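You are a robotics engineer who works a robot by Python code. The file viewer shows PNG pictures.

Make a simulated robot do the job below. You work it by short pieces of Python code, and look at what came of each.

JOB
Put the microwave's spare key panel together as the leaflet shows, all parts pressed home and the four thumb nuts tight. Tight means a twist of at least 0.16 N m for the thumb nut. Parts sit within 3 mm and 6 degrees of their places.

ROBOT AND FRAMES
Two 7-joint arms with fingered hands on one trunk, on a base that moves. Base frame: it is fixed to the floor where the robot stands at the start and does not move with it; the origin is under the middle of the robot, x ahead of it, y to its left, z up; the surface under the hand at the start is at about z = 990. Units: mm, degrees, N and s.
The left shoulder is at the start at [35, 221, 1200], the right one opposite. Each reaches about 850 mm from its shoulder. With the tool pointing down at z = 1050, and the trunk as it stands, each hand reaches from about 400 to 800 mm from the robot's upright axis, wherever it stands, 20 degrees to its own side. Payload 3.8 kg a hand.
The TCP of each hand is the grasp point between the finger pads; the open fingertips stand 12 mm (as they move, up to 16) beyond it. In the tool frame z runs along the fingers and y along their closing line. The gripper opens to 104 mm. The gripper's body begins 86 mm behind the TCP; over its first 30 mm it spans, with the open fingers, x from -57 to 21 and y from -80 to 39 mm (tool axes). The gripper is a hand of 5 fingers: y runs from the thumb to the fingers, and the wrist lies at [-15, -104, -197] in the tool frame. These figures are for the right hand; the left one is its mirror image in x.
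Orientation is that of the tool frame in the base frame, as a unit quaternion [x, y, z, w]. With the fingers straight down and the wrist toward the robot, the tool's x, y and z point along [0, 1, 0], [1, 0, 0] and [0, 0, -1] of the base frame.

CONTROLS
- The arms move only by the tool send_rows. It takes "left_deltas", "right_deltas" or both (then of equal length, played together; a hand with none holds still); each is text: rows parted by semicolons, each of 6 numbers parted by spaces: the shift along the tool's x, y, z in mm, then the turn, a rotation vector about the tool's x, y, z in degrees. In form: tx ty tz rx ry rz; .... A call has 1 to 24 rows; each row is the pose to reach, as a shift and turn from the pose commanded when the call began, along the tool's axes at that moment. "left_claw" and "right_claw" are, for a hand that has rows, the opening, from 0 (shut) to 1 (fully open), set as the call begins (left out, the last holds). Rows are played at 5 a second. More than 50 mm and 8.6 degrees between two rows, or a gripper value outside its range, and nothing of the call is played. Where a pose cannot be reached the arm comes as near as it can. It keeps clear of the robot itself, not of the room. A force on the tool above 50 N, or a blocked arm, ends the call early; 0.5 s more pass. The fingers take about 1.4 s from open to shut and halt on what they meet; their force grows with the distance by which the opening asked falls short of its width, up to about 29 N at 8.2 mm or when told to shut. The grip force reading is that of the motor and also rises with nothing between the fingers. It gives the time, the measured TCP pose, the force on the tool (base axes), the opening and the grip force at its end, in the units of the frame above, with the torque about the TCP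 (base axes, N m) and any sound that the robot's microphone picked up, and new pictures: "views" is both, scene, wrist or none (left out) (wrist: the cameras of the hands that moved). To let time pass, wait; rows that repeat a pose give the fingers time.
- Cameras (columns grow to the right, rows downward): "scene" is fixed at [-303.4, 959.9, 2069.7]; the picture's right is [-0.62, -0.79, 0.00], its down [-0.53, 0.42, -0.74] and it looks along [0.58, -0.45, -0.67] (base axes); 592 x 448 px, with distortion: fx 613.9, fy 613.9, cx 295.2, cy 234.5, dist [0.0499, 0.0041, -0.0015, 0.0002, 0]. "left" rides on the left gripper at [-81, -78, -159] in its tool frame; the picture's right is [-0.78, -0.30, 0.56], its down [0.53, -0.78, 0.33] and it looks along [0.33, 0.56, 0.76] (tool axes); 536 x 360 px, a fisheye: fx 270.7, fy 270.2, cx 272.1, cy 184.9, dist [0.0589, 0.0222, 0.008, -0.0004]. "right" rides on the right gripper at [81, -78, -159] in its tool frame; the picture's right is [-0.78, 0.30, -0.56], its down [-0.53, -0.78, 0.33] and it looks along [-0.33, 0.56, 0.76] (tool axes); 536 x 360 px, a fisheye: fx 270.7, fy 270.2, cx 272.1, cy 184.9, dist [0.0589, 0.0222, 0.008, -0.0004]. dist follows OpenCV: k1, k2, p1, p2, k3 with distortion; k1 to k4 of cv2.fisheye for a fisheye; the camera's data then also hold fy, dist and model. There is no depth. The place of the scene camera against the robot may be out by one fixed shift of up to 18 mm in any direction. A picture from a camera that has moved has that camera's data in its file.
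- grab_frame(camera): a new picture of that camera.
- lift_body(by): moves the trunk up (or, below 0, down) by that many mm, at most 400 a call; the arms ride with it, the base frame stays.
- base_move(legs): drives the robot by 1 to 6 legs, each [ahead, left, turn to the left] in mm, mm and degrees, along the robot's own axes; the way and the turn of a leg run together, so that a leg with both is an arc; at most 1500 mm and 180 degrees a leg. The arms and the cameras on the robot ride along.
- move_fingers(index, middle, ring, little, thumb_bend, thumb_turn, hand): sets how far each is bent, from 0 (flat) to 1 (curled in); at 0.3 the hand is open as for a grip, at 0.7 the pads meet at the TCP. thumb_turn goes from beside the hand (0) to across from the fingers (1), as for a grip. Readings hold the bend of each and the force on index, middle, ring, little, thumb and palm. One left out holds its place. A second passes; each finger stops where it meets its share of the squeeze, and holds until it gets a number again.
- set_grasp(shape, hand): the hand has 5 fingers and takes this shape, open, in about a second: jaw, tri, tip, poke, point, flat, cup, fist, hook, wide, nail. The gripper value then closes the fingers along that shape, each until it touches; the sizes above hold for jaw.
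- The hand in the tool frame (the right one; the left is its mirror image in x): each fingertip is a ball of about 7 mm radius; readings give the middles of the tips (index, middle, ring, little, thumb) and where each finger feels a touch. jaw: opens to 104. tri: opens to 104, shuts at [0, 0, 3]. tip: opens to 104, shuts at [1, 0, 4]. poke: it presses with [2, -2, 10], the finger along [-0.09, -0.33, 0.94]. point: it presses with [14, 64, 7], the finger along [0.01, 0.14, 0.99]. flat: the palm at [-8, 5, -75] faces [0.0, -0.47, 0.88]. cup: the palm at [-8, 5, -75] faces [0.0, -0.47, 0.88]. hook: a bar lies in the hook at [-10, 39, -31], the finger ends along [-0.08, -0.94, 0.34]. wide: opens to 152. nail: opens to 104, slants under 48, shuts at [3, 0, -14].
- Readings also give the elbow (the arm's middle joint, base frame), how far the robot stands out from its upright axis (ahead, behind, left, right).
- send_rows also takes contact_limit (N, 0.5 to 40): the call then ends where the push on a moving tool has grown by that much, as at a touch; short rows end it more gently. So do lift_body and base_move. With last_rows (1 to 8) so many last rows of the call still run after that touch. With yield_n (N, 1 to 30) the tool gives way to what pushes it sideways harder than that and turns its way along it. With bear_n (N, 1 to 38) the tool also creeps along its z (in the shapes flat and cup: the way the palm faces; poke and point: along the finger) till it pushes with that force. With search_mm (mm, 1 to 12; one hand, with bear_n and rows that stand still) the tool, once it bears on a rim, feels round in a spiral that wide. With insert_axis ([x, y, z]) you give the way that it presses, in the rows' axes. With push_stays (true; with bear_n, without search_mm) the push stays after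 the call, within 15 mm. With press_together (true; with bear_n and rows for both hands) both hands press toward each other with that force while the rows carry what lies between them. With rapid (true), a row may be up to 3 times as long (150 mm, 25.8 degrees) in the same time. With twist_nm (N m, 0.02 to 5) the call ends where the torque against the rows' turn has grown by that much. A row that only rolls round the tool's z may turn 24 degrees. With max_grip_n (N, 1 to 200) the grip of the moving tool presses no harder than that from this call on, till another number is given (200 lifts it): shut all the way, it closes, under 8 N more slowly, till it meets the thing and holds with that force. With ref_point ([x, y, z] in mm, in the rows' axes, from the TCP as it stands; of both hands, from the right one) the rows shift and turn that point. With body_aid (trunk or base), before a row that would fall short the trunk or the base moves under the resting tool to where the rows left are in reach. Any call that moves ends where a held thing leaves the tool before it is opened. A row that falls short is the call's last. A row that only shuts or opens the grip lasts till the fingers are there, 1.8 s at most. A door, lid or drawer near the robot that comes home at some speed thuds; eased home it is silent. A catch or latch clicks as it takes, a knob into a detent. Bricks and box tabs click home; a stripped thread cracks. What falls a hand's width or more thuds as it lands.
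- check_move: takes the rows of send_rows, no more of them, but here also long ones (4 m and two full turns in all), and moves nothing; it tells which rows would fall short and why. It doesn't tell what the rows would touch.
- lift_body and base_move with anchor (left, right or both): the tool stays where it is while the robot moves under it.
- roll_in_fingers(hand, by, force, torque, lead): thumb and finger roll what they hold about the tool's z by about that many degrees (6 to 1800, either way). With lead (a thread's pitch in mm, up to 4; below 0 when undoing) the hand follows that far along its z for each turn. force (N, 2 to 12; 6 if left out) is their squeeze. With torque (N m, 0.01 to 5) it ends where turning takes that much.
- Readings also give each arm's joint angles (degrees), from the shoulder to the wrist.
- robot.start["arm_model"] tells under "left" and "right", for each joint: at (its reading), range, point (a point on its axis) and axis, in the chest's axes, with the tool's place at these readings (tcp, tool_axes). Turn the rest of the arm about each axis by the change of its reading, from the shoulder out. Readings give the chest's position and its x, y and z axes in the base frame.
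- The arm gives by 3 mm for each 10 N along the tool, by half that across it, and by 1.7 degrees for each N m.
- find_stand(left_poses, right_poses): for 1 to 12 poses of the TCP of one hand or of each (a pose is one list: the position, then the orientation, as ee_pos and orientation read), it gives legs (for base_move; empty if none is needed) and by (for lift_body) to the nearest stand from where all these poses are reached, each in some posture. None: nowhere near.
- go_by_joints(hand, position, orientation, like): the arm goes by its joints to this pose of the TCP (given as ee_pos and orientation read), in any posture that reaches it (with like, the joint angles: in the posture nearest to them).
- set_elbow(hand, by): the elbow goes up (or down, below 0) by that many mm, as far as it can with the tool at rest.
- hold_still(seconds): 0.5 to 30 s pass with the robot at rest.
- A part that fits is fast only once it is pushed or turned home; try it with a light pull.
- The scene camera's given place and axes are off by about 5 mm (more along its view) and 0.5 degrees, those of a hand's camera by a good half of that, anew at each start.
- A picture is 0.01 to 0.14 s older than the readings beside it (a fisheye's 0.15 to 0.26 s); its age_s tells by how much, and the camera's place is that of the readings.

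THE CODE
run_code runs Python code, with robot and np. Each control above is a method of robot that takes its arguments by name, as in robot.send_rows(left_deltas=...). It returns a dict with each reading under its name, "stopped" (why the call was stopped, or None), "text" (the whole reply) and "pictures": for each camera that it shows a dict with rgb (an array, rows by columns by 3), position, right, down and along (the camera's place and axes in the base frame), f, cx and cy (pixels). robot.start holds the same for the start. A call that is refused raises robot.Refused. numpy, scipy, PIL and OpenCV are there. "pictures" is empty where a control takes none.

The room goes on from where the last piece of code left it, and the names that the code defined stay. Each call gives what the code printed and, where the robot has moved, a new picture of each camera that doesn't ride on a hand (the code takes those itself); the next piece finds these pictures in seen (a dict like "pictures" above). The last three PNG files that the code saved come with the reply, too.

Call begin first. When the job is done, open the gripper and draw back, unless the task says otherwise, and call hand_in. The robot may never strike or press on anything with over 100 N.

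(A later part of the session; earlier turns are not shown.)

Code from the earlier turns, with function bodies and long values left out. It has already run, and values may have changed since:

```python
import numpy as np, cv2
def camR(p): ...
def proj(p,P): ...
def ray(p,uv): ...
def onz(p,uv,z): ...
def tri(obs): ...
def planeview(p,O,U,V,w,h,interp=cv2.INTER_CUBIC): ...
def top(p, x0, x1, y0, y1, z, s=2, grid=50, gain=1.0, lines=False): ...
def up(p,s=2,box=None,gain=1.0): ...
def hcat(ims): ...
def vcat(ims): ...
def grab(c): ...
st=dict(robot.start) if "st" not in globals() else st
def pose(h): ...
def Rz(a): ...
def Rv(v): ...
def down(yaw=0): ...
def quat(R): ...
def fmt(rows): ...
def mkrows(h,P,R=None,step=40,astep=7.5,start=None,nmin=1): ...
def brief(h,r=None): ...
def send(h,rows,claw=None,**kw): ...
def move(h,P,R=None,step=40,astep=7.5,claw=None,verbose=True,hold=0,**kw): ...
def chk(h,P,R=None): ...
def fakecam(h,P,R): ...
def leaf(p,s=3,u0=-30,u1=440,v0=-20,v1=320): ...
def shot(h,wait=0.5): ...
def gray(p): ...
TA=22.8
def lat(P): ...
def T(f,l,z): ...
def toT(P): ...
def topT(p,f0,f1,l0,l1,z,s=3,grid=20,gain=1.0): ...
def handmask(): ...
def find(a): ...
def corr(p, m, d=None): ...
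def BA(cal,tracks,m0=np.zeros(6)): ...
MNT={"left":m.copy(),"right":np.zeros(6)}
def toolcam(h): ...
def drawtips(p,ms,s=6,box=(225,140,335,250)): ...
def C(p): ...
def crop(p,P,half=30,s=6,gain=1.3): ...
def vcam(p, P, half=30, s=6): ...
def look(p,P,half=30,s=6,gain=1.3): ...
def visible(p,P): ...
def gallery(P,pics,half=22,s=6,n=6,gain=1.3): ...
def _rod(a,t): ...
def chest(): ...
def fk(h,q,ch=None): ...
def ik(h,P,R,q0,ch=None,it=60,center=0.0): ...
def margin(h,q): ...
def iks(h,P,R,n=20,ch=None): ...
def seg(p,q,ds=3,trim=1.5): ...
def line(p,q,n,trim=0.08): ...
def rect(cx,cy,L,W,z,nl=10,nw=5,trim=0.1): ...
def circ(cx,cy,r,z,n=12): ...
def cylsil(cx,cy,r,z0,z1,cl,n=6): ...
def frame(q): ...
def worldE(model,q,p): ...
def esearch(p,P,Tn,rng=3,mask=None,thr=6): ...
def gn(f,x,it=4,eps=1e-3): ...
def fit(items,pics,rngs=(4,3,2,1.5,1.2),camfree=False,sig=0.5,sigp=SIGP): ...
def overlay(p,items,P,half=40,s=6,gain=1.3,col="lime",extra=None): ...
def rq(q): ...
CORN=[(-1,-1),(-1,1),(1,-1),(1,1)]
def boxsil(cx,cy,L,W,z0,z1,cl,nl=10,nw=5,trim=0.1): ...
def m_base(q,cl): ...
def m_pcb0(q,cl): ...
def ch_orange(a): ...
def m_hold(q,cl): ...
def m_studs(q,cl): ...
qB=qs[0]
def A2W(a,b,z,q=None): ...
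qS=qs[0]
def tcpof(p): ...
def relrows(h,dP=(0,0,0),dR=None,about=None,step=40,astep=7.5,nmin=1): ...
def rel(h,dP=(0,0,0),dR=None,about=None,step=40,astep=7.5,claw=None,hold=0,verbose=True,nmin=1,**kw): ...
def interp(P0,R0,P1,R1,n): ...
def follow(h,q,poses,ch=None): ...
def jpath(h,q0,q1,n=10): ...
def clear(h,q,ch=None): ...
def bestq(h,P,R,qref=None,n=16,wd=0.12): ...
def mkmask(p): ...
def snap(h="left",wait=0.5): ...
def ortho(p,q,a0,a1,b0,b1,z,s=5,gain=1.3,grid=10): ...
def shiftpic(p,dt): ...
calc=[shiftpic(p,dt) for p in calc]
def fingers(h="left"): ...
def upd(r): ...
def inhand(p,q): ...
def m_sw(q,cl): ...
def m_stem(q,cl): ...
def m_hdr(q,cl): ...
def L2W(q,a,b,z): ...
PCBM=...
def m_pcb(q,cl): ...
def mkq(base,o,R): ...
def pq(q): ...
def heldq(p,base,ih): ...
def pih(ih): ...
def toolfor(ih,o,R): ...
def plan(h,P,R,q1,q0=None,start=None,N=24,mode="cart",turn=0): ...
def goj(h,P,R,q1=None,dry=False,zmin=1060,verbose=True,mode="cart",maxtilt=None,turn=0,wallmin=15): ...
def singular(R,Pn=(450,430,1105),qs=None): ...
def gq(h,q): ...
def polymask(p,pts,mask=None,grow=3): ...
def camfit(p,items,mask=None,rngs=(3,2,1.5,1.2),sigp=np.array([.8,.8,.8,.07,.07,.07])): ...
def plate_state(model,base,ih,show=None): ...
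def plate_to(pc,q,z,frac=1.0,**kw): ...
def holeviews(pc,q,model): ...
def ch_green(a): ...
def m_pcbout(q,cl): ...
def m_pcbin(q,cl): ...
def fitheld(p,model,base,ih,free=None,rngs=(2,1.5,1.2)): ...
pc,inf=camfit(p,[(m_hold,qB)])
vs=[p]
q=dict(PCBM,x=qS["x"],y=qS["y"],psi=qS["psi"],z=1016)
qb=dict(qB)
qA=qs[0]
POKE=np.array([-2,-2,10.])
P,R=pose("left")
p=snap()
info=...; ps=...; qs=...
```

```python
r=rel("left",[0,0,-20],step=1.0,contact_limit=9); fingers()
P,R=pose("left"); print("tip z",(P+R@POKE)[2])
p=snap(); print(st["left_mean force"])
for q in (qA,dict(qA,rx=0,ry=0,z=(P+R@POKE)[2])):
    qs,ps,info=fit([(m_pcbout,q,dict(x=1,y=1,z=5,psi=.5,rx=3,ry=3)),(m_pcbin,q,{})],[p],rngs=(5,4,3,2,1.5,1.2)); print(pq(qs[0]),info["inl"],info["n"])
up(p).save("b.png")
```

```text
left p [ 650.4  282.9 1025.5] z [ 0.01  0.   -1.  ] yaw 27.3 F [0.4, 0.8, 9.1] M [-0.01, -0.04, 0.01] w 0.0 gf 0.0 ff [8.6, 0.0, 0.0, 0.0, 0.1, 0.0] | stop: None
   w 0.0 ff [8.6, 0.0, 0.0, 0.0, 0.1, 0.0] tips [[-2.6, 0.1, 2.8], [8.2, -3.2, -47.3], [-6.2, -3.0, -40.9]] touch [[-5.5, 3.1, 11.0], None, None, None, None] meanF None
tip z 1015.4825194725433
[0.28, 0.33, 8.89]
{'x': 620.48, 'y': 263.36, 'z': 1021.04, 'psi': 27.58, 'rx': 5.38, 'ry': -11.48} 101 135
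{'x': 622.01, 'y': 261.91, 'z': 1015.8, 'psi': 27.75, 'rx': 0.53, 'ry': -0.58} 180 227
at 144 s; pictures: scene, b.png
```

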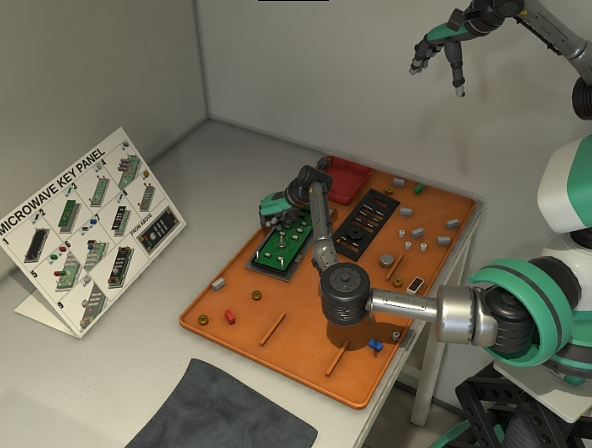

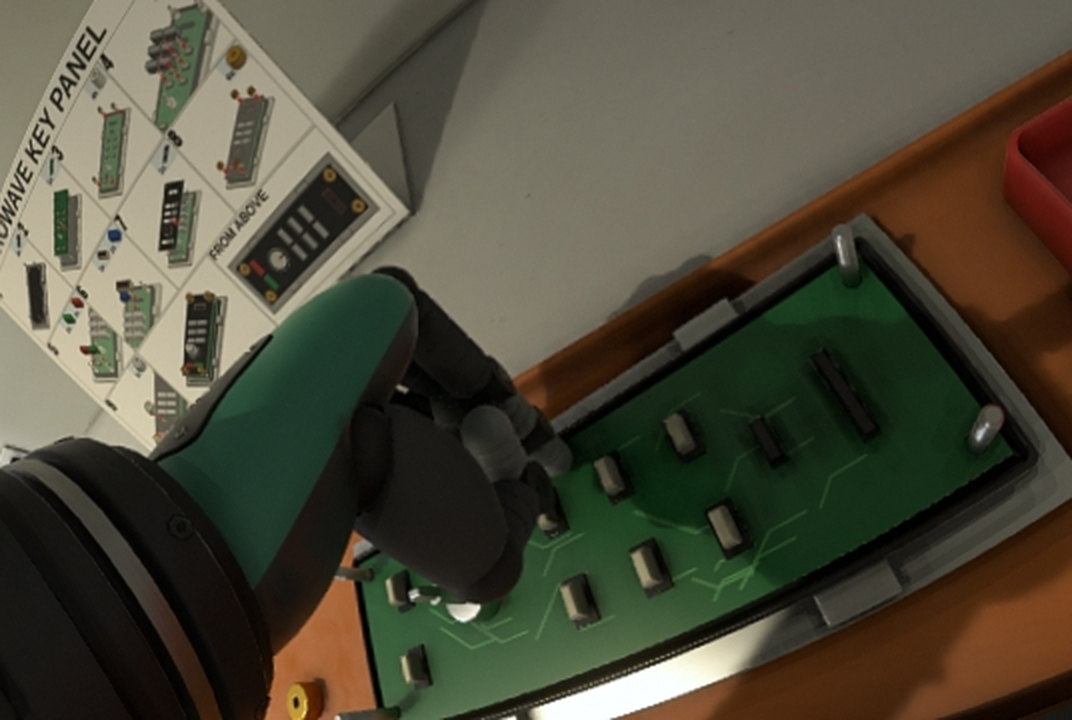

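```python
def poke_at(P,force=10,above=15,travel=22,yaw=27.6,lift=45):
    R=down(yaw); P=np.asarray(P,float); P0,_=pose("left")
    move("left",[*(P-R@POKE)[:2],max(P0[2],P[2]+10+above)],R,verbose=False)
    move("left",P+[0,0,above]-R@POKE,R,verbose=False)
    rel("left",[0,0,-travel],step=1.0,contact_limit=force,verbose=False)
    upd(robot.hold_still(seconds=0.5)); Pn,R=pose("left"); print("pressed; tip",Pn+R@POKE,st["left_mean force"])
    rel("left",[0,0,lift],verbose=False,step=15)
rel("left",[0,0,45],step=15)
for a,b in [(0,-28),(82,-22),(-80,-5)]:
    poke_at(A2W(a,b,1015,qS),force=10,above=12,travel=18)
upd(robot.set_grasp(shape="tip",hand="left")); send("left",[[0]*6],claw=0.1)
vs=[]
for P,y in [(A2W(-70,20,1085),27),(A2W(20,-20,1085),20),(A2W(-130,-30,1085),10),(A2W(-140,60,1085),35)]:
    move("left",P,down(y),verbose=False); vs.append(snap())
q=dict(PCBM,x=qS["x"],y=qS["y"],psi=qS["psi"],z=1015)
qs,ps,info=fit([(m_pcbin,q,dict(x=1,y=1,z=5,psi=.5,rx=1,ry=1)),(m_hold,qB,{})],vs,rngs=(3,2,1.5,1.2),camfree=True); print(pq(qs[0]),info)
qA=qs[0]; asm=ps
vcat([overlay(ps[i],[(m_pcbout,qA),(m_pcbin,qA),(m_hold,qB)],A2W(0,0,1012),160,4).crop((0,300,1280,1000)) for i in (0,2)]).save("a.png")
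```

```text
left p [ 651.9  282.9 1065.7] z [ 0.  0. -1.] yaw 27.3 F [-0.1, -0.5, 1.2] M [0.03, -0.02, -0.04] w 0.0 gf 0.0 ff [0.0, 0.0, 0.0, 0.0, 0.0, 0.0] | stop: None
left p [ 598.5  254.  1025.7] z [ 0.01 -0.01 -1.  ] yaw 27.5 F [-0.9, -0.7, 2.2] M [0.0, -0.01, 0.0] w 0.0 gf 0.1 ff [3.2, 0.0, 0.2, 0.0, 0.0, 0.0] | stop: stopped in row 18 (left hand): the force on the tool changed by as much as was asked; the commanded pose now lies on the row's line, as far along as the tool got
pressed; tip [ 597.73  251.32 1015.32] [0.15, -0.06, 3.51]
left p [ 640.6  181.8 1025. ] z [ 0.   -0.01 -1.  ] yaw 28.0 F [-0.4, -0.1, 1.0] M [0.01, 0.02, -0.02] w 0.0 gf 0.1 ff [1.1, 0.0, 0.0, 0.1, 0.0, 0.1] | stop: stopped in row 18 (left hand): the force on the tool changed by as much as was asked; the commanded pose now lies on the row's line, as far along as the tool got
pressed; tip [ 639.48  178.72 1015.42] [-0.14, 0.03, 2.01]
pressed; tip [ 580.84  333.07 1014.58] [-0.57, 0.57, 7.6]
{'x': 621.85, 'y': 262.5, 'z': 1015.72, 'psi': 27.6, 'rx': -0.22, 'ry': 0.07} {'n': 762, 'inl': 663, 'med': 0.22, 'sd': {'0x': 0.09, '0y': 0.1, '0z': 0.16, '0psi': 0.06, '0rx': 0.19, '0ry': 0.27}, 'cam': array([[-0.82,  0.55,  0.55, -0.01,  0.  ,  0.06],
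       [ 0.37,  0.28,  0.11,  0.02, -0.  ,  0.  ],
       [ 0.07,  0.69,  0.12, -0.01,  0.02,  0.  ],
       [-0.7 , -1.36,  0.36, -0.05,  0.02,  0.  ]])}
at 179 s; pictures: scene, a.png
```

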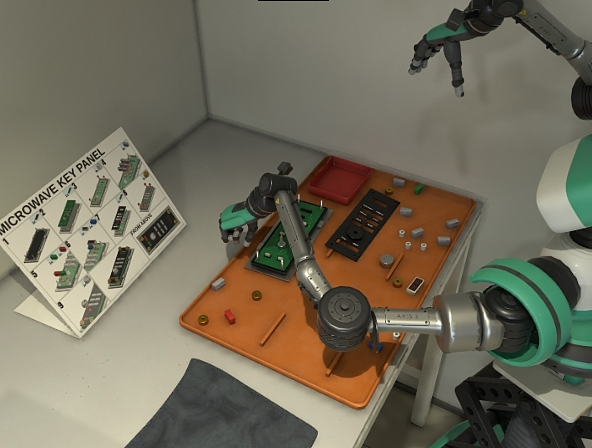

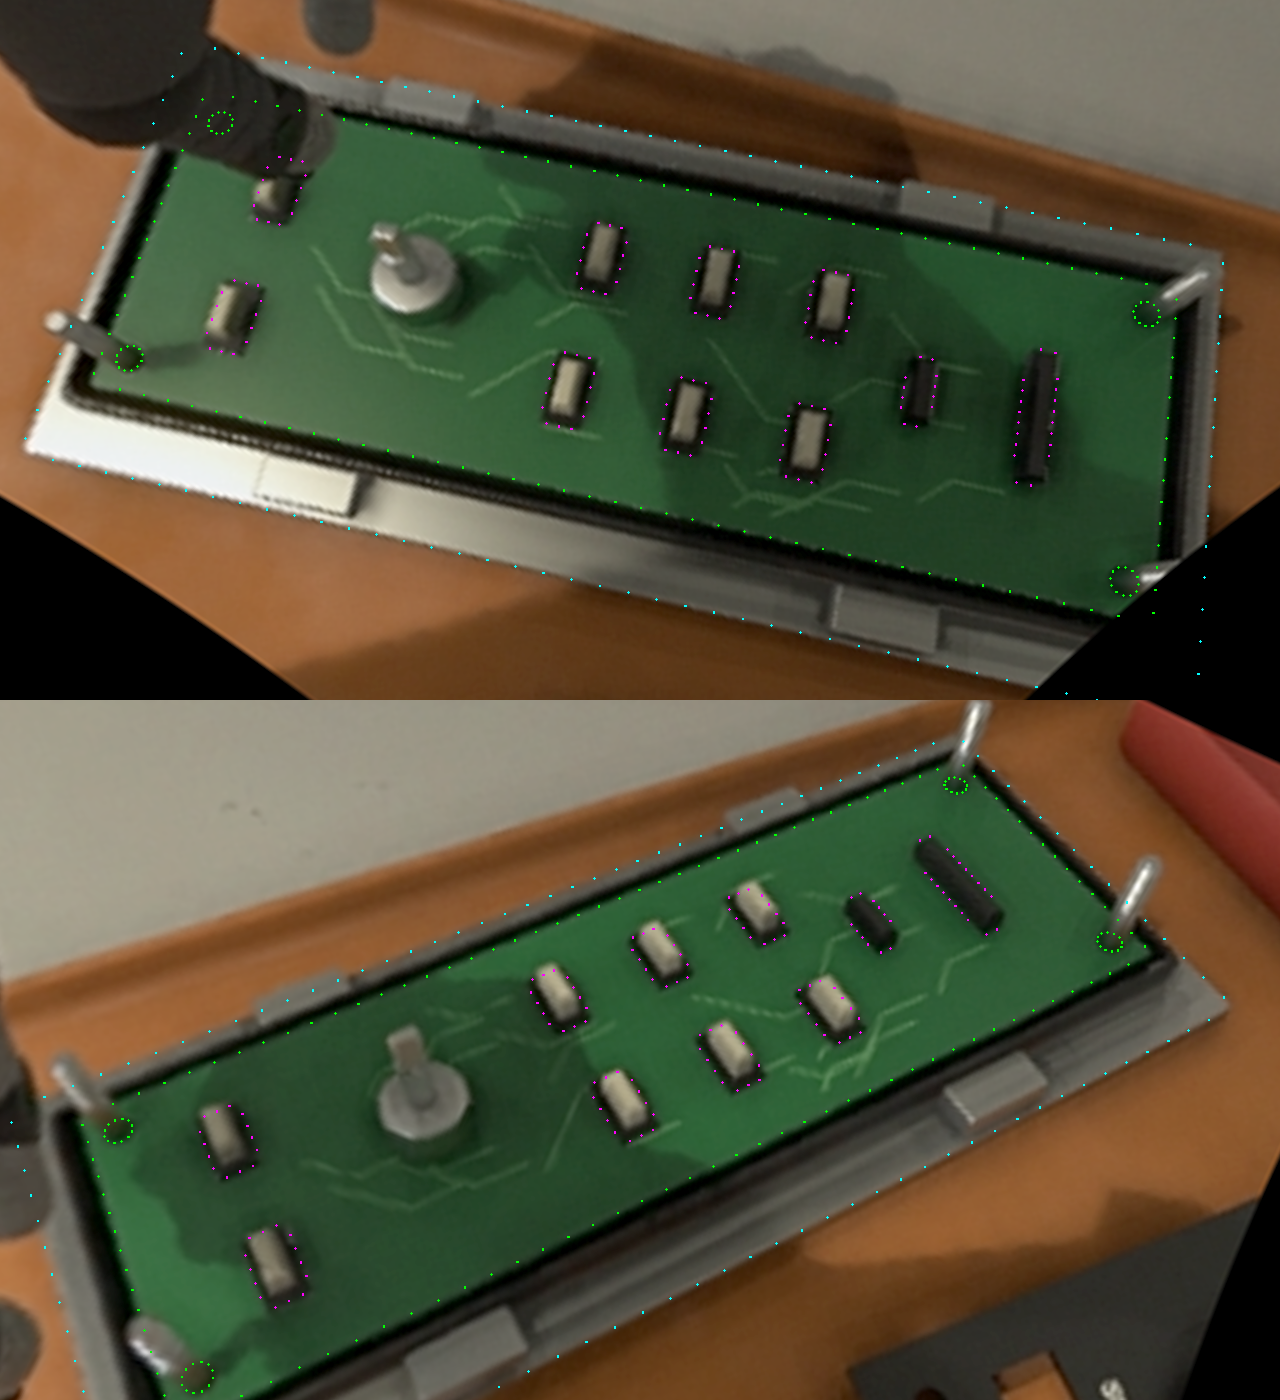

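```python
qA=dict(qA,rx=0,ry=0)
def reach(P,yaws,seeds=([95,30,-80,90,60,-88,55],[95,30,-80,90,-115,80,-120]),Rt=None):
    out=[]
    for y in yaws:
        R=down(y) if Rt is None else Rt(y); best=None
        for s in seeds:
            q,e,pts=ik("left",np.asarray(P,float),R,np.array(s,float),center=1,it=50)
            if e<1 and clear("left",q)[1]>20 and (best is None or margin("left",q)>best[0]+3): best=(margin("left",q),q)
        out.append((y,None) if best is None else (y,round(best[0]),best[1].round().astype(int).tolist()))
    return out
for nm,(f,l) in dict(S1=(432,-147),S2=(401,-113),S3=(366,-127),S4=(317,170),K4=(328,-170),disp=(330,-10)).items():
    print(nm)
    for o in reach(T(f,l,1008),(-90,-60,-30,0,30)): print("   ",o)
```

```text
S1
    (-90, 44, [78, 40, -68, 100, 99, -71, -35])
    (-60, 31, [78, 45, -70, 113, 78, -65, 5])
    (-30, 23, [83, 44, -77, 121, 58, -72, 47])
    (0, 24, [97, 36, -92, 120, 55, -85, 86])
    (30, 27, [119, 21, -112, 112, -106, 88, -59])
S2
    (-90, 33, [75, 48, -67, 111, 99, -70, -31])
    (-60, 21, [77, 53, -70, 123, 78, -64, 9])
    (-30, 13, [83, 51, -78, 131, 58, -73, 51])
    (0, 14, [96, 42, -91, 130, 54, -89, 89])
    (30, 21, [118, 26, -110, 123, 72, -92, 125])
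S3
    (-90, 28, [76, 46, -69, 116, 96, -68, -25])
    (-60, 16, [79, 51, -73, 128, 75, -64, 17])
    (-30, 10, [85, 47, -80, 134, 56, -76, 59])
    (0, 12, [101, 36, -94, 132, 56, -91, 97])
    (30, 20, [122, 20, -110, 124, 77, -92, 131])
S4
    (-90, 3, [82, 117, -79, 141, 128, -71, -72])
    (-60, None)
    (-30, None)
    (0, None)
    (30, None)
K4
    (-90, 28, [79, 38, -73, 116, 91, -66, -16])
    (-60, 17, [82, 40, -77, 127, 69, -66, 27])
    (-30, 13, [89, 35, -85, 131, 54, -80, 68])
    (0, 17, [109, 22, -100, 127, 62, -88, 107])
    (30, 24, [123, 8, -109, 117, 83, -91, 136])
disp
    (-90, 8, [76, 74, -69, 136, 107, -63, -33])
    (-60, None)
    (-30, None)
    (0, None)
    (30, None)
at 179 s; pictures: none, as the robot has not moved
```

```python
rv_=[]
goj("left",T(520,-120,1090),down(-15),q1=[95,30,-80,100,60,-88,55])
rv_.append(snap())
goj("left",T(470,-200,1090),down(-60),q1=[85,25,-75,95,75,-70,5])
rv_.append(snap())
goj("left",T(540,-250,1090),down(-40),q1=[90,15,-75,75,70,-70,15])
rv_.append(snap())
vcat([hcat([up(p,1.5) for p in rv_[:2]]),up(rv_[2],1.5)]).save("a.png")
topT(rv_[0],290,560,-380,-60,1010,s=4).save("b.png")
```

```text
goj q1 [ 93.  44. -74. 108.  66. -80.  48.] margin 35 n 1 wall/elbow/lowest [ 201.  108. 1071.] tilt 1 jump 28
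left p [ 525.5   90.3 1090.1] z [-0.  0. -1.] yaw -15.1 F [-0.4, -0.5, 0.8] M [-0.04, 0.0, 0.0] w 8.0 gf 0.1 ff [0.1, 0.0, 0.0, 0.1, 0.0, 0.0] | stop: None
   q [90.4, 43.5, -70.8, 108.2, 64.4, -81.4, 47.2]
goj q1 [ 88.  32. -67.  95.  85. -72.   1.] margin 43 n 1 wall/elbow/lowest [ 111.   87. 1075.] tilt 3 jump 46
left p [ 510.9   -3.  1089.8] z [-0.  0. -1.] yaw -60.1 F [0.2, 0.1, -0.1] M [-0.02, 0.02, 0.02] w 8.0 gf 0.0 ff [0.1, 0.2, 0.0, 0.0, 0.0, 0.0] | stop: None
   q [87.3, 32.0, -67.3, 95.0, 84.6, -72.3, 0.9]
goj q1 [ 91.  21. -71.  77.  73. -71.  15.] margin 44 n 1 wall/elbow/lowest [  60.   89. 1079.] tilt 1 jump 18
left p [ 594.4  -20.  1090.8] z [-0. -0. -1.] yaw -40.2 F [0.1, 0.0, 0.9] M [0.0, 0.0, 0.0] w 8.0 gf 0.0 ff [0.0, 0.1, 0.0, 0.0, 0.0, 0.0] | stop: None
   q [91.0, 20.4, -70.5, 76.4, 73.2, -70.9, 14.4]
at 184 s; pictures: scene, a.png, b.png
```

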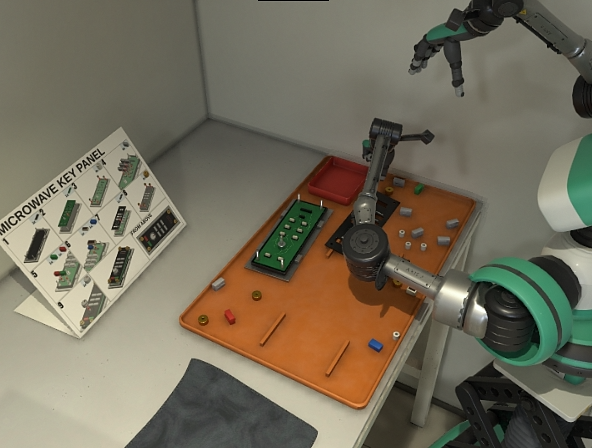

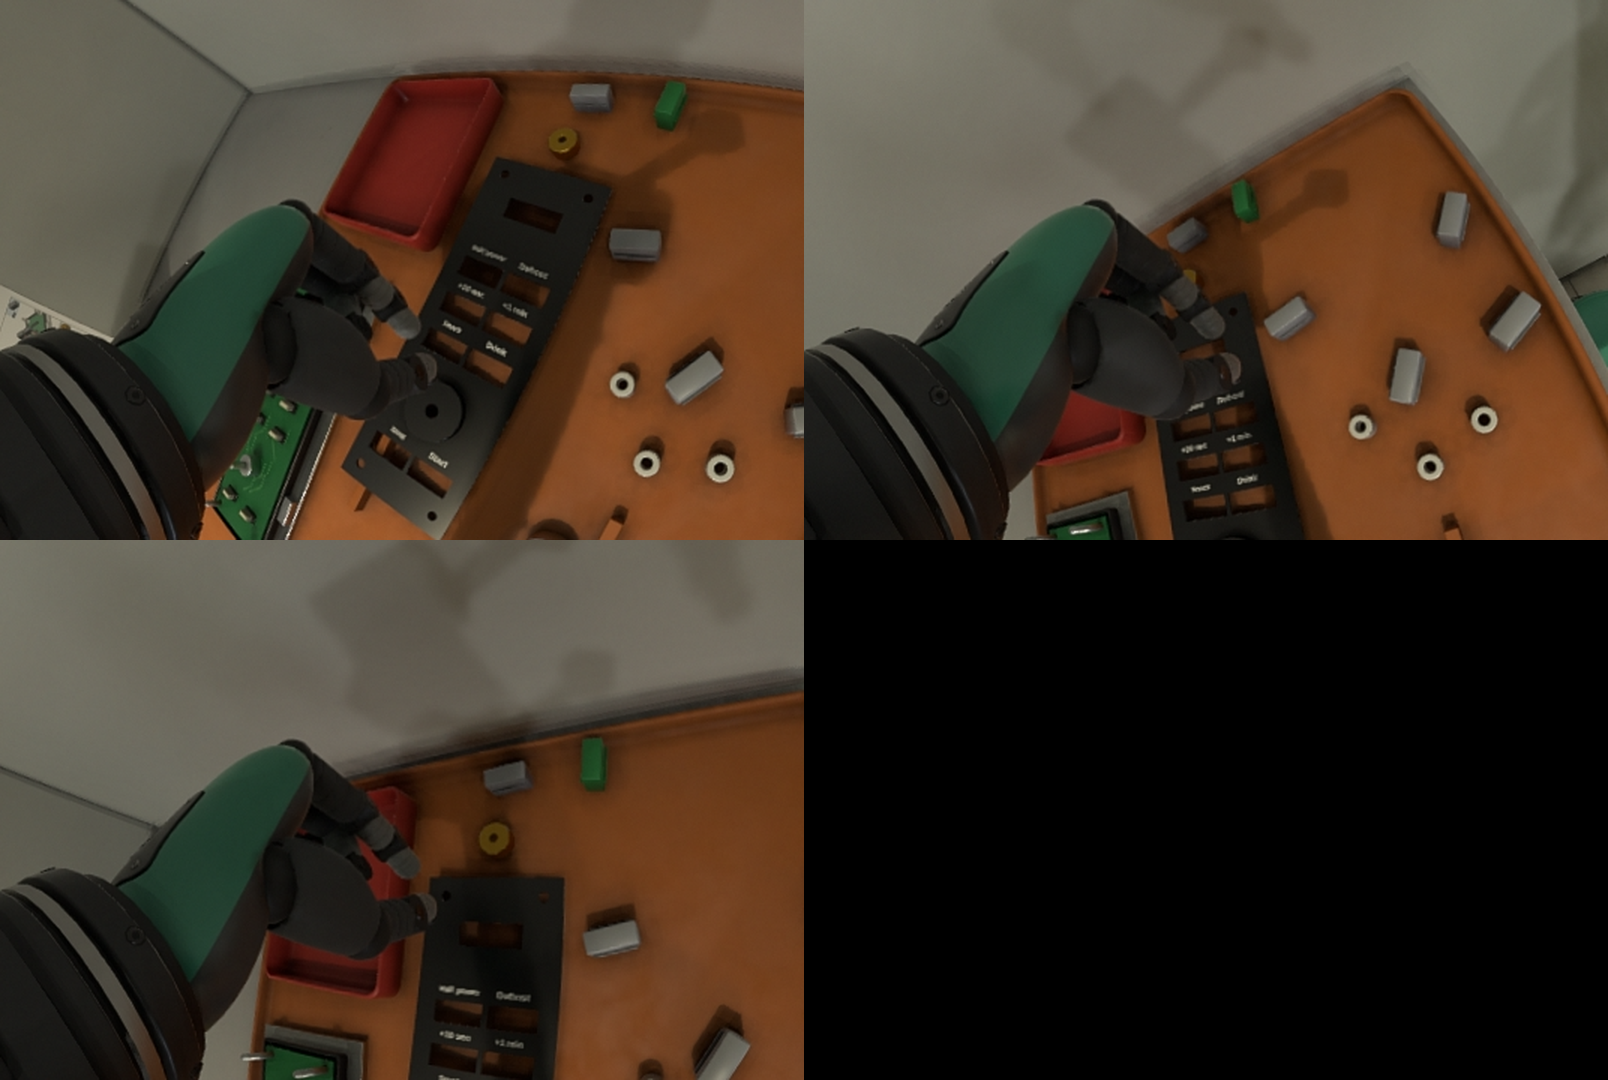

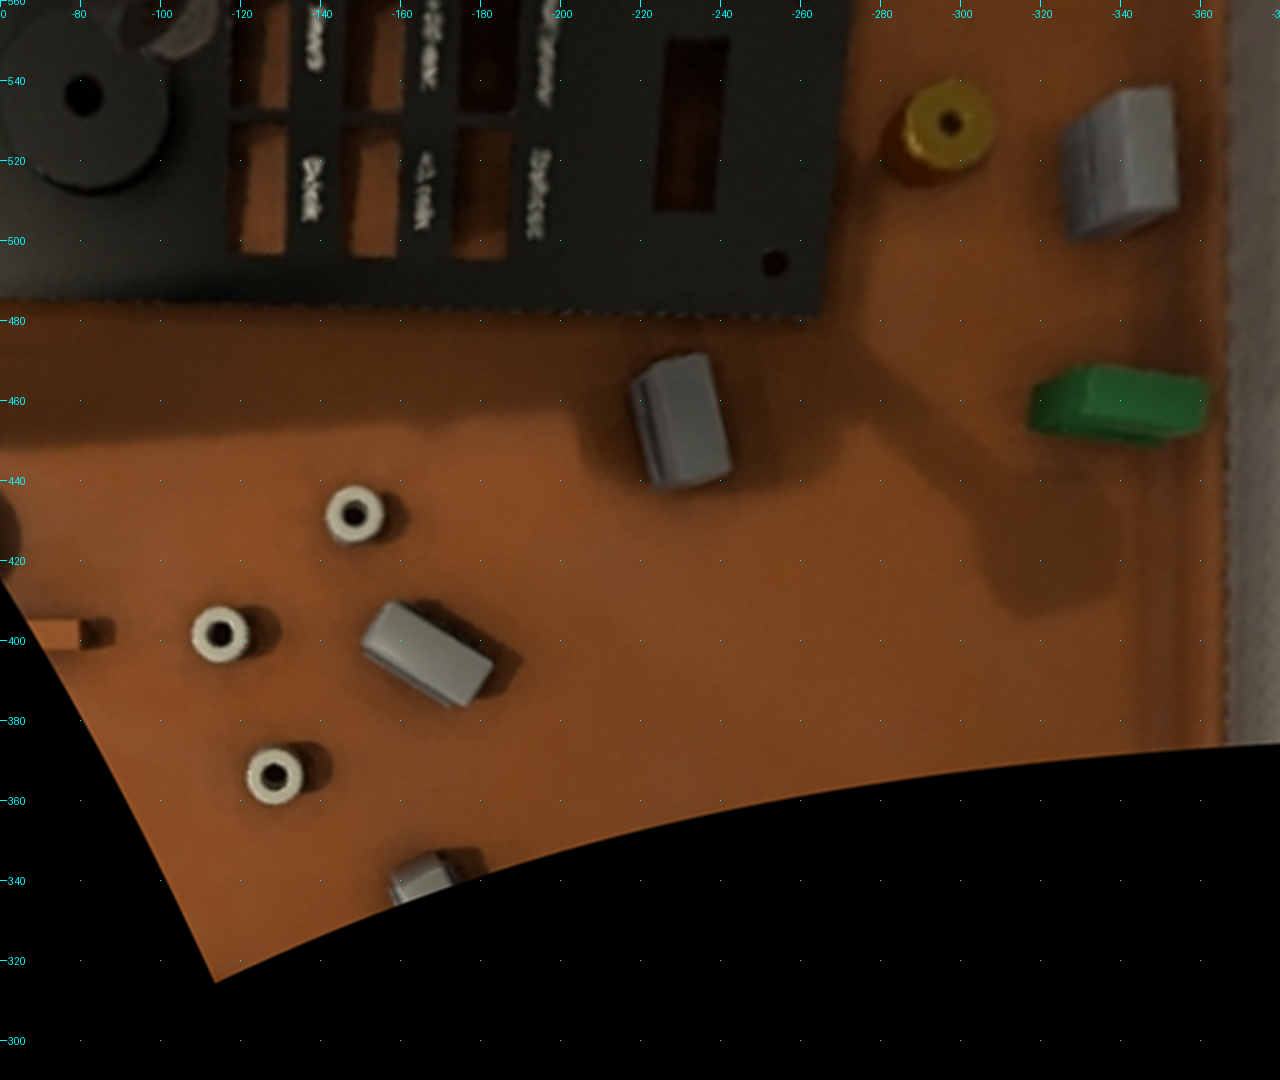

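```python
from scipy.spatial import ConvexHull
def hullsil(Vt,cl,N=40):
    z=Vt.mean(0)-cl; z/=np.linalg.norm(z); x=np.cross(z,[0.123,0.99,0.05]); x/=np.linalg.norm(x); y=np.cross(z,x)
    D=Vt-cl; uv=np.c_[D@x,D@y]/(D@z)[:,None]; hv=ConvexHull(uv).vertices; hv=np.roll(hv,-int(np.argmax(uv[hv]@[0.83,0.37])))
    A=Vt[hv]; B=np.roll(A,-1,0); L=np.linalg.norm(np.roll(uv[hv],-1,0)-uv[hv],axis=1); cs=np.r_[0,np.cumsum(L)]
    s=(np.arange(N)+0.5)/N*cs[-1]; k=np.searchsorted(cs,s)-1; t=((s-cs[k])/L[k])[:,None]
    Tn=(B-A)[k]; return np.c_[A[k]*(1-t)+B[k]*t,Tn/np.linalg.norm(Tn,axis=1,keepdims=True)]
def ringv(r,z,n=32):
    a=np.arange(n)*2*np.pi/n; return np.c_[r*np.cos(a),r*np.sin(a),np.full(n,z)]
def rectv(W,L,z): return np.array([(i*W/2,j*L/2,z) for i,j in CORN],float)
def m_cylsil(q,cl): return hullsil(np.vstack([ringv(q["r"]-q.get("c",0),0),ringv(q["r"],-q.get("c",0)-1e-3),ringv(q["r"],-q["h"])]),cl,36)
def m_cylsilO(q,cl): return m_cylsil(q,cl)
m_cylsilO.chan=ch_orange
def m_hole(q,cl): return circ(0,0,q["ri"],0,16)
def m_top(q,cl): return circ(0,0,q["r"]-q.get("c",0)*.5,0,24)
def m_keysil(q,cl): return hullsil(np.vstack([rectv(q["W"]-1.2,q["L"]-1.2,0),rectv(q["W"],q["L"],-0.6),rectv(q["W2"],q["L2"],-q["h"]+q["h2"]),rectv(q["W2"],q["L2"],-q["h"])]),cl,60)
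def m_keysilO(q,cl): return m_keysil(q,cl)
m_keysilO.chan=ch_orange
def m_keytop(q,cl): return rect(0,0,q["W"]-.6,q["L"]-.6,-0.2,5,10,0.15)
def qT(f,l,z,psi=0,**k):
    P=T(f,l,z); return dict(x=P[0],y=P[1],z=z,psi=TA+psi,**k)
def pT(q): P=toT([q["x"],q["y"],q["z"]]); return "f %.1f l %.1f z %.1f psi(T) %.1f rx %.1f ry %.1f"%(*P,q["psi"]-TA,q.get("rx",0),q.get("ry",0))
rp=rv_+[calc[9]]
# tie the pictures together on the three spacers and the nut
SP=[qT(431,-148,1008,r=7,ri=3.3,h=13),qT(401.5,-114.5,1008,r=7,ri=3.3,h=13),qT(366,-128,1008,r=7,ri=3.3,h=13)]
its=[]
for q in SP: its+=[(m_hole,q,dict(x=3,y=3,z=5,ri=1)),(m_cylsilO,q,dict(r=1,h=5))]
qs,rp,info=fit(its,rp,camfree=True,rngs=(3,2.5,2,1.5,1.2)); SP=qs[::2]
for q in SP: print(pT(q),rq({k:q[k] for k in ("r","ri","h")}))
print(info)
vcat([hcat([overlay(p,[(m_hole,q),(m_cylsil,q)],frame(q)[0],15,9) for p in rp]) for q in SP[:2]]).save("a.png")
```

```text
f 431.9 l -148.5 z 1007.6 psi(T) 0.0 rx 0.0 ry 0.0 {'r': 7.15, 'ri': 3.3, 'h': 12.63}
f 401.3 l -114.5 z 1008.6 psi(T) 0.0 rx 0.0 ry 0.0 {'r': 7.24, 'ri': 3.3, 'h': 12.71}
f 365.3 l -128.2 z 1007.5 psi(T) 0.0 rx 0.0 ry 0.0 {'r': 7.19, 'ri': 3.3, 'h': 12.58}
{'n': 383, 'inl': 362, 'med': 0.11, 'sd': {'0x': 0.79, '0y': 0.48, '0z': 3.0, '0ri': 0.08, '1r': 0.14, '1h': 1.17, '2x': 0.49, '2y': 0.53, '2z': 2.75, '2ri': 0.07, '3r': 0.12, '3h': 2.85, '4x': 0.5, '4y': 0.48, '4z': 2.79, '4ri': 0.07, '5r': 0.12, '5h': 2.6}, 'cam': array([[-0.27,  0.13, -0.04,  0.  ,  0.01,  0.01],
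       [-0.18, -0.12, -0.03, -0.  ,  0.01, -0.  ],
       [ 0.  ,  0.  ,  0.  ,  0.  ,  0.  ,  0.  ],
       [ 0.43,  0.04,  0.08,  0.  , -0.01, -0.  ]])}
at 184 s; pictures: a.png
```

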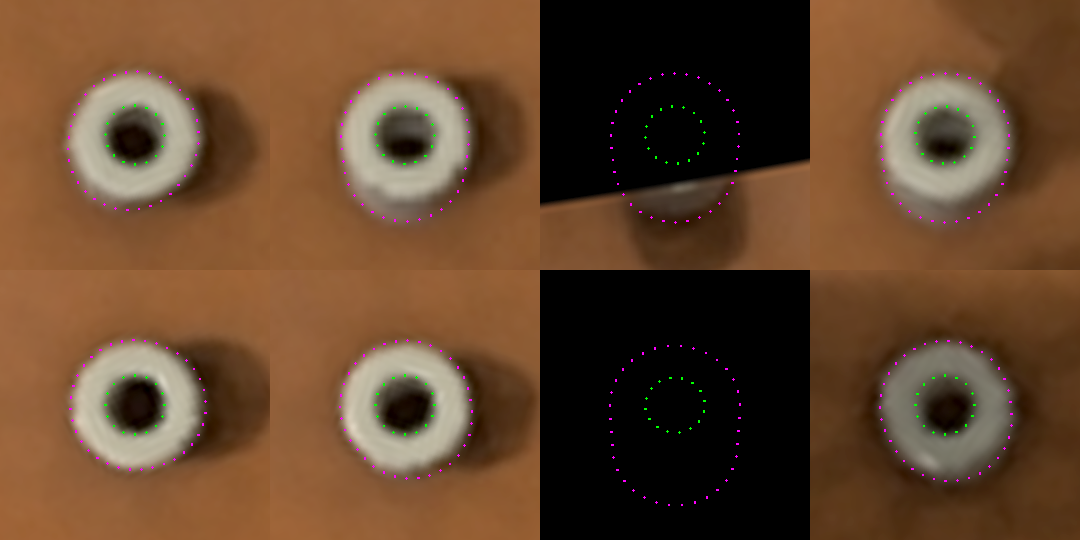

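```python
ZT=995.0
TIPC=np.array([0,-0.4,3.0])
def fitpart(p,models,q,free=None,rngs=(4,3,2,1.5,1.2)):
    qs,_,info=fit([(m_,q,(free or dict(x=3,y=3)) if k==0 else {}) for k,m_ in enumerate(models)],[p],rngs=rngs)
    return qs[0],info
def hover(models,q,h,free=None,yawerr=None,tipc=None,step=8,show=False,rngs=(4,3,2,1.5,1.2)):
    """look, then move so that the pinch centre is h above the part's top"""
    tipc=TIPC if tipc is None else tipc
    p=snap(); q2,info=fitpart(p,models,q,free,rngs); Pc,Rc=tcpof(p); pin=Pc+Rc@tipc
    d=np.array([q2["x"],q2["y"],q2["z"]+h])-pin
    print("  part",pT(q2),"inl",info["inl"],"/",info["n"],"pinch off",(-d).round(1))
    return p,q2,d
SPM=[m_hole,m_cylsilO]
for q in SP: q.update(z=1008.5,h=13.5,r=7.15,ri=3.3)
q=SP[1]; R=down(-45)
send("left",[[0]*6],claw=0.27)
goj("left",np.array([q["x"],q["y"],1060]),R,q1=[80,52,-74,127,68,-68,30],zmin=1040)
p1,q,d=hover(SPM,q,22); rel("left",d,step=8)
p2,q,d=hover(SPM,q,8); rel("left",d,step=8)
p3,q,d=hover(SPM,q,8); fingers()
qs,_,info=fit([(m_hole,q,dict(x=3,y=3,z=5,ri=1)),(m_cylsilO,q,dict(r=1,h=5))],[rp[0],rp[1],rp[3],p1,p2,p3],camfree=True,rngs=(2,1.5,1.2)); print(pT(qs[0]),rq(qs[0]),info["sd"],info["cam"])
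hcat([overlay(p,[(m_hole,qs[0]),(m_cylsil,qs[0])],frame(q)[0],40,6) for p in (p1,p2,p3)]).save("a.png")
```

```text
goj q1 [ 84.  52. -70. 127.  74. -71.  30.] margin 17 n 1 wall/elbow/lowest [  59.   85. 1049.] tilt 1 jump 50
left p [ 415.3   49.4 1059.9] z [ 0. -0. -1.] yaw -45.0 F [-0.4, -0.2, 0.8] M [0.04, 0.02, 0.02] w 24.4 gf 0.1 ff [0.0, 0.0, 0.0, 0.0, 0.1, 0.0] | stop: None
   q [82.2, 50.9, -67.0, 126.7, 73.2, -72.7, 29.6]
  part f 401.4 l -115.4 z 1008.5 psi(T) 0.0 rx 0.0 ry 0.0 inl 44 / 48 pinch off [ 0.   0.6 26.4]
left p [ 414.5   49.8 1034. ] z [ 0.  0. -1.] yaw -45.0 F [-0.1, 0.3, 0.1] M [0.01, 0.0, -0.05] w 24.4 gf 0.0 ff [0.0, 0.0, 0.0, 0.1, 0.1, 0.0] | stop: None
  part f 401.5 l -114.2 z 1008.5 psi(T) 0.0 rx 0.0 ry 0.0 inl 36 / 37 pinch off [ 0.4 -0.1 14.9]
left p [ 413.    48.8 1020.9] z [ 0.  0. -1.] yaw -45.0 F [0.0, 0.2, -1.0] M [-0.02, 0.01, 0.02] w 24.4 gf 0.0 ff [0.0, 0.0, 0.0, 0.0, 0.1, 0.0] | stop: None
  part f 401.0 l -114.5 z 1008.5 psi(T) 0.0 rx 0.0 ry 0.0 inl 15 / 16 pinch off [-1.  -0.4  1.4]
   w 24.4 ff [0.0, 0.0, 0.1, 0.0, 0.0, 0.0] tips [[0.4, 21.2, 3.8], [8.9, -4.6, -47.2], [0.2, -20.7, 3.3]] touch None meanF [-0.24, -0.33, -0.48]
f 401.2 l -114.6 z 1008.7 psi(T) 0.0 rx 0.0 ry 0.0 {'x': 414.3, 'y': 49.84, 'z': 1008.71, 'psi': 22.8, 'r': 7.2, 'ri': 3.28, 'h': 13.79} {'0x': 0.51, '0y': 0.35, '0z': 1.21, '0ri': 0.05, '1r': 0.08, '1h': 0.46} [[ 0.02 -0.1  -0.06 -0.   -0.   -0.  ]
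 [ 0.04 -0.15  0.03 -0.    0.   -0.  ]
 [-0.04  0.05 -0.02  0.    0.    0.  ]
 [-0.24  0.61 -0.14  0.01  0.01  0.01]
 [-0.05 -0.42  0.03 -0.01  0.   -0.  ]
 [ 0.24  0.01  0.16  0.   -0.01  0.  ]]
at 191 s; pictures: scene, a.png
```

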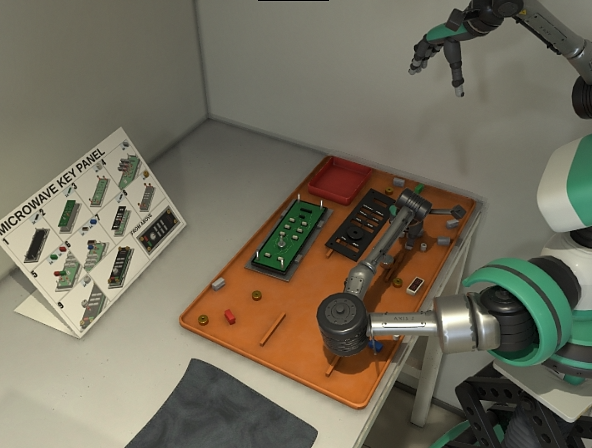

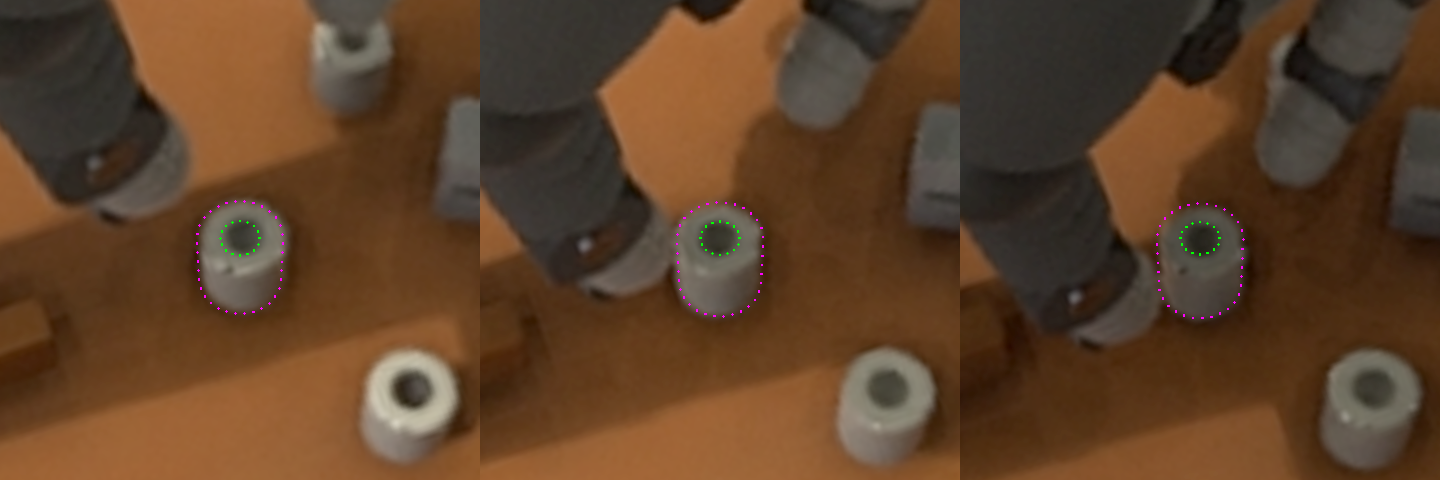

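```python
rel("left",[0.7,0.3,-8],step=4,verbose=False)
r=rel("left",[0,0,-10],step=1.0,contact_limit=2.0); fingers()
p=snap(); print(tcpof(p)[0],st["left_mean force"])
rel("left",[0,0,1.0],verbose=False)
send("left",[[0]*6]*2,claw=0.0,max_grip_n=7); upd(robot.hold_still(seconds=0.5)); fingers()
pg=snap(); print(tcpof(pg)[0])
rel("left",[0,0,25],step=5); pl=snap(); fingers()
Pc,Rc=tcpof(pl)
hcat([look(pg,tcpof(pg)[0],25,10),look(pl,Pc,25,10)]).save("a.png")
```

```text
left p [ 415.1   49.9 1007.7] z [ 0.  0. -1.] yaw -45.0 F [0.2, 0.3, 0.3] M [-0.02, -0.01, 0.02] w 29.8 gf 0.0 ff [0.8, 0.0, 0.1, 0.0, 0.1, 0.0] | stop: stopped in row 7 (left hand): the force on the tool changed by as much as was asked; the commanded pose now lies on the row's line, as far along as the tool got
   w 29.8 ff [0.8, 0.0, 0.1, 0.0, 0.1, 0.0] tips [[0.4, 21.2, 3.8], [8.9, -4.6, -47.2], [0.4, -21.9, 1.4]] touch [[-3.4, 23.8, 11.9], None, None, None, None] meanF None
[ 414.65   49.83 1007.66] [0.04, -0.07, 0.78]
   w 7.5 ff [6.8, 0.1, 0.0, 0.0, 6.8, 0.0] tips [[-0.9, 12.4, 4.3], [9.5, -3.4, -57.1], [0.5, -12.4, 3.3]] touch [[-0.8, 6.8, 4.1], None, None, None, [0.2, -7.0, 3.6]] meanF [-0.35, 0.0, -0.24]
[ 415.35   50.56 1008.65]
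left p [ 415.3   50.8 1032.6] z [ 0.  0. -1.] yaw -45.0 F [0.7, 0.0, 1.2] M [-0.04, 0.01, -0.01] w 7.4 gf 6.9 ff [6.7, 0.1, 0.0, 0.0, 6.9, 0.1] | stop: None
   w 7.4 ff [6.8, 0.0, 0.1, 0.1, 6.8, 0.0] tips [[-0.9, 12.4, 4.3], [8.9, -2.7, -58.0], [0.5, -12.4, 3.3]] touch [[-1.1, 7.8, 4.1], None, None, None, [-0.2, -6.7, 3.1]] meanF [0.0, -0.09, -0.26]
at 199 s; pictures: scene, a.png
```

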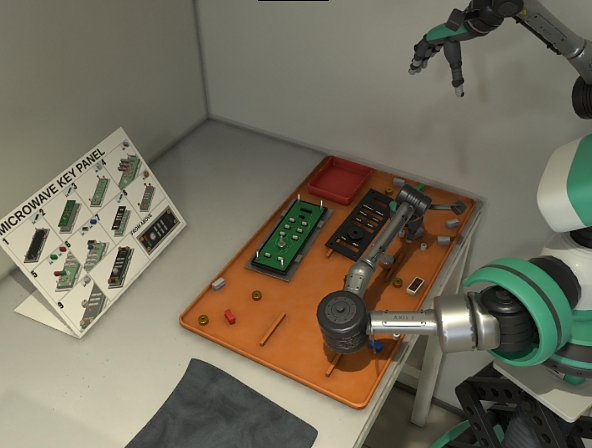

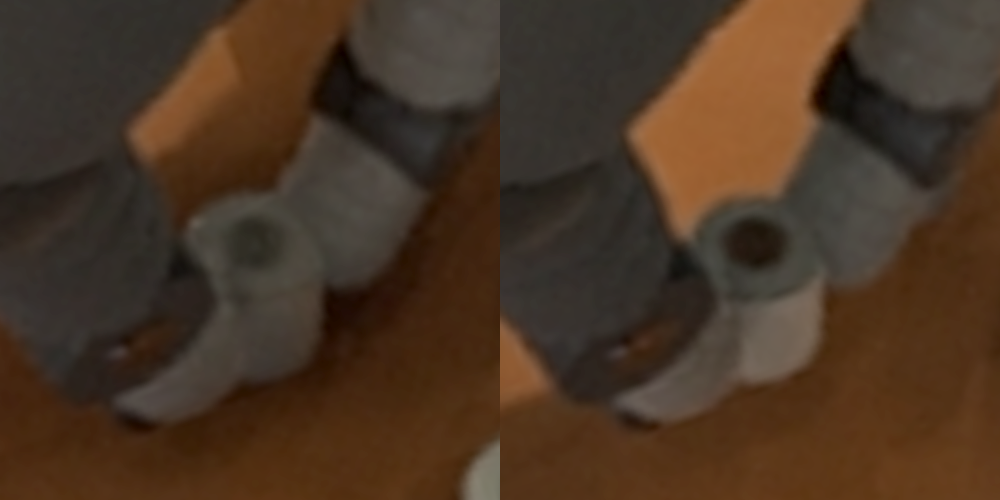

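```python
def tightmask(p,grow=0.3):
    # only the thumb and the hand's body hide a pinched part
    m=np.ones((360,536),np.uint8)
    cv2.fillPoly(m,[np.array([(0,210),(75,210),(130,160),(165,128),(200,125),(222,150),(222,200),(245,240),(235,285),(190,275),(145,335),(145,360),(0,360)])],0)
    c=corr(toolcam("left"),MNT["left"]); t=p["tips"][4]
    for s in np.linspace(0,1,15):
        X=t+s*np.array([0.5,-11,-26]); uv=proj(c,X); rr=(6.6+grow+2.5*s)/np.linalg.norm(X-c["position"])*272
        cv2.circle(m,(int(round(uv[0]*8)),int(round(uv[1]*8))),int(rr*8),0,-1,cv2.LINE_8,3)
    return m
FLIP=np.diag([-1,1,-1.])
def fit_inhand(p,models,base,ih,free=None,rngs=(2.5,2,1.5,1.2)):
    pp=dict(p,mask=tightmask(p)); q=heldq(p,base,ih)
    qs,_,info=fit([(m_,q,(free or dict(x=2,y=2,z=.3,rx=1.5,ry=1.5)) if k==0 else {}) for k,m_ in enumerate(models)],[pp],rngs=rngs)
    return qs[0],inhand(p,qs[0]),info
SPB=dict(r=7.1,ri=3.3,h=14)
SPH=[m_hole,m_cylsil,m_top]
ih=(np.array([0,0,-0.2]),FLIP)
ims=[]
for p in (pg,pl):
    q,ih1,info=fit_inhand(p,SPH,SPB,ih); print(pih(ih1),info["inl"],info["n"],info["sd"])
    pm=dict(p); pm["rgb"]=p["rgb"].copy(); pm["rgb"][tightmask(p)==0,2]+=30
    ims.append(overlay(pm,[(m,q) for m in SPH],tcpof(p)[0],20,11))
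ih=ih1
def over(a,b,z,yaw,seed=[100,40,-82,75,68,-85,55],ih=None):
    R=down(yaw); P=A2W(a,b,z,qA)
    if ih is not None: P=P-R@ih[0]
    return goj("left",P,R,q1=seed,zmin=1040)
rel("left",[0,0,50],step=25,verbose=False)
over(121,-33,1075,10,ih=ih)
p=snap(); q,ih1,info=fit_inhand(p,SPH,SPB,ih); print(pih(ih1),info["inl"],info["n"])
ims.append(overlay(p,[(m,q) for m in SPH],tcpof(p)[0],20,11))
hcat(ims).save("a.png"); up(p).save("b.png")
```

```text
(array([ 0.07,  0.66, -0.14]), array([ 0.67, -0.43,  0.  ])) 46 53 {'0x': 0.27, '0y': 0.13, '0z': 0.29, '0rx': 0.93, '0ry': 1.11}
(array([-0.02,  0.75, -0.13]), array([ 1.32, -0.36,  0.  ])) 47 56 {'0x': 0.24, '0y': 0.12, '0z': 0.29, '0rx': 0.87, '0ry': 0.92}
goj q1 [ 99.  32. -84.  78.  61. -77.  58.] margin 38 n 1 wall/elbow/lowest [ 176.   81. 1059.] tilt 3 jump 47
left p [ 647.7  139.6 1075. ] z [ 0.  0. -1.] yaw 10.1 F [0.4, 1.2, -0.4] M [0.02, -0.03, -0.01] w 6.8 gf 7.0 ff [6.8, 0.0, 0.0, 0.0, 6.9, 0.0] | stop: None
   q [94.8, 31.4, -79.2, 77.8, 57.1, -79.7, 56.4]
(array([-0.21,  0.87, -0.08]), array([ 2.28, -1.74,  0.  ])) 50 59
at 203 s; pictures: scene, a.png, b.png
```

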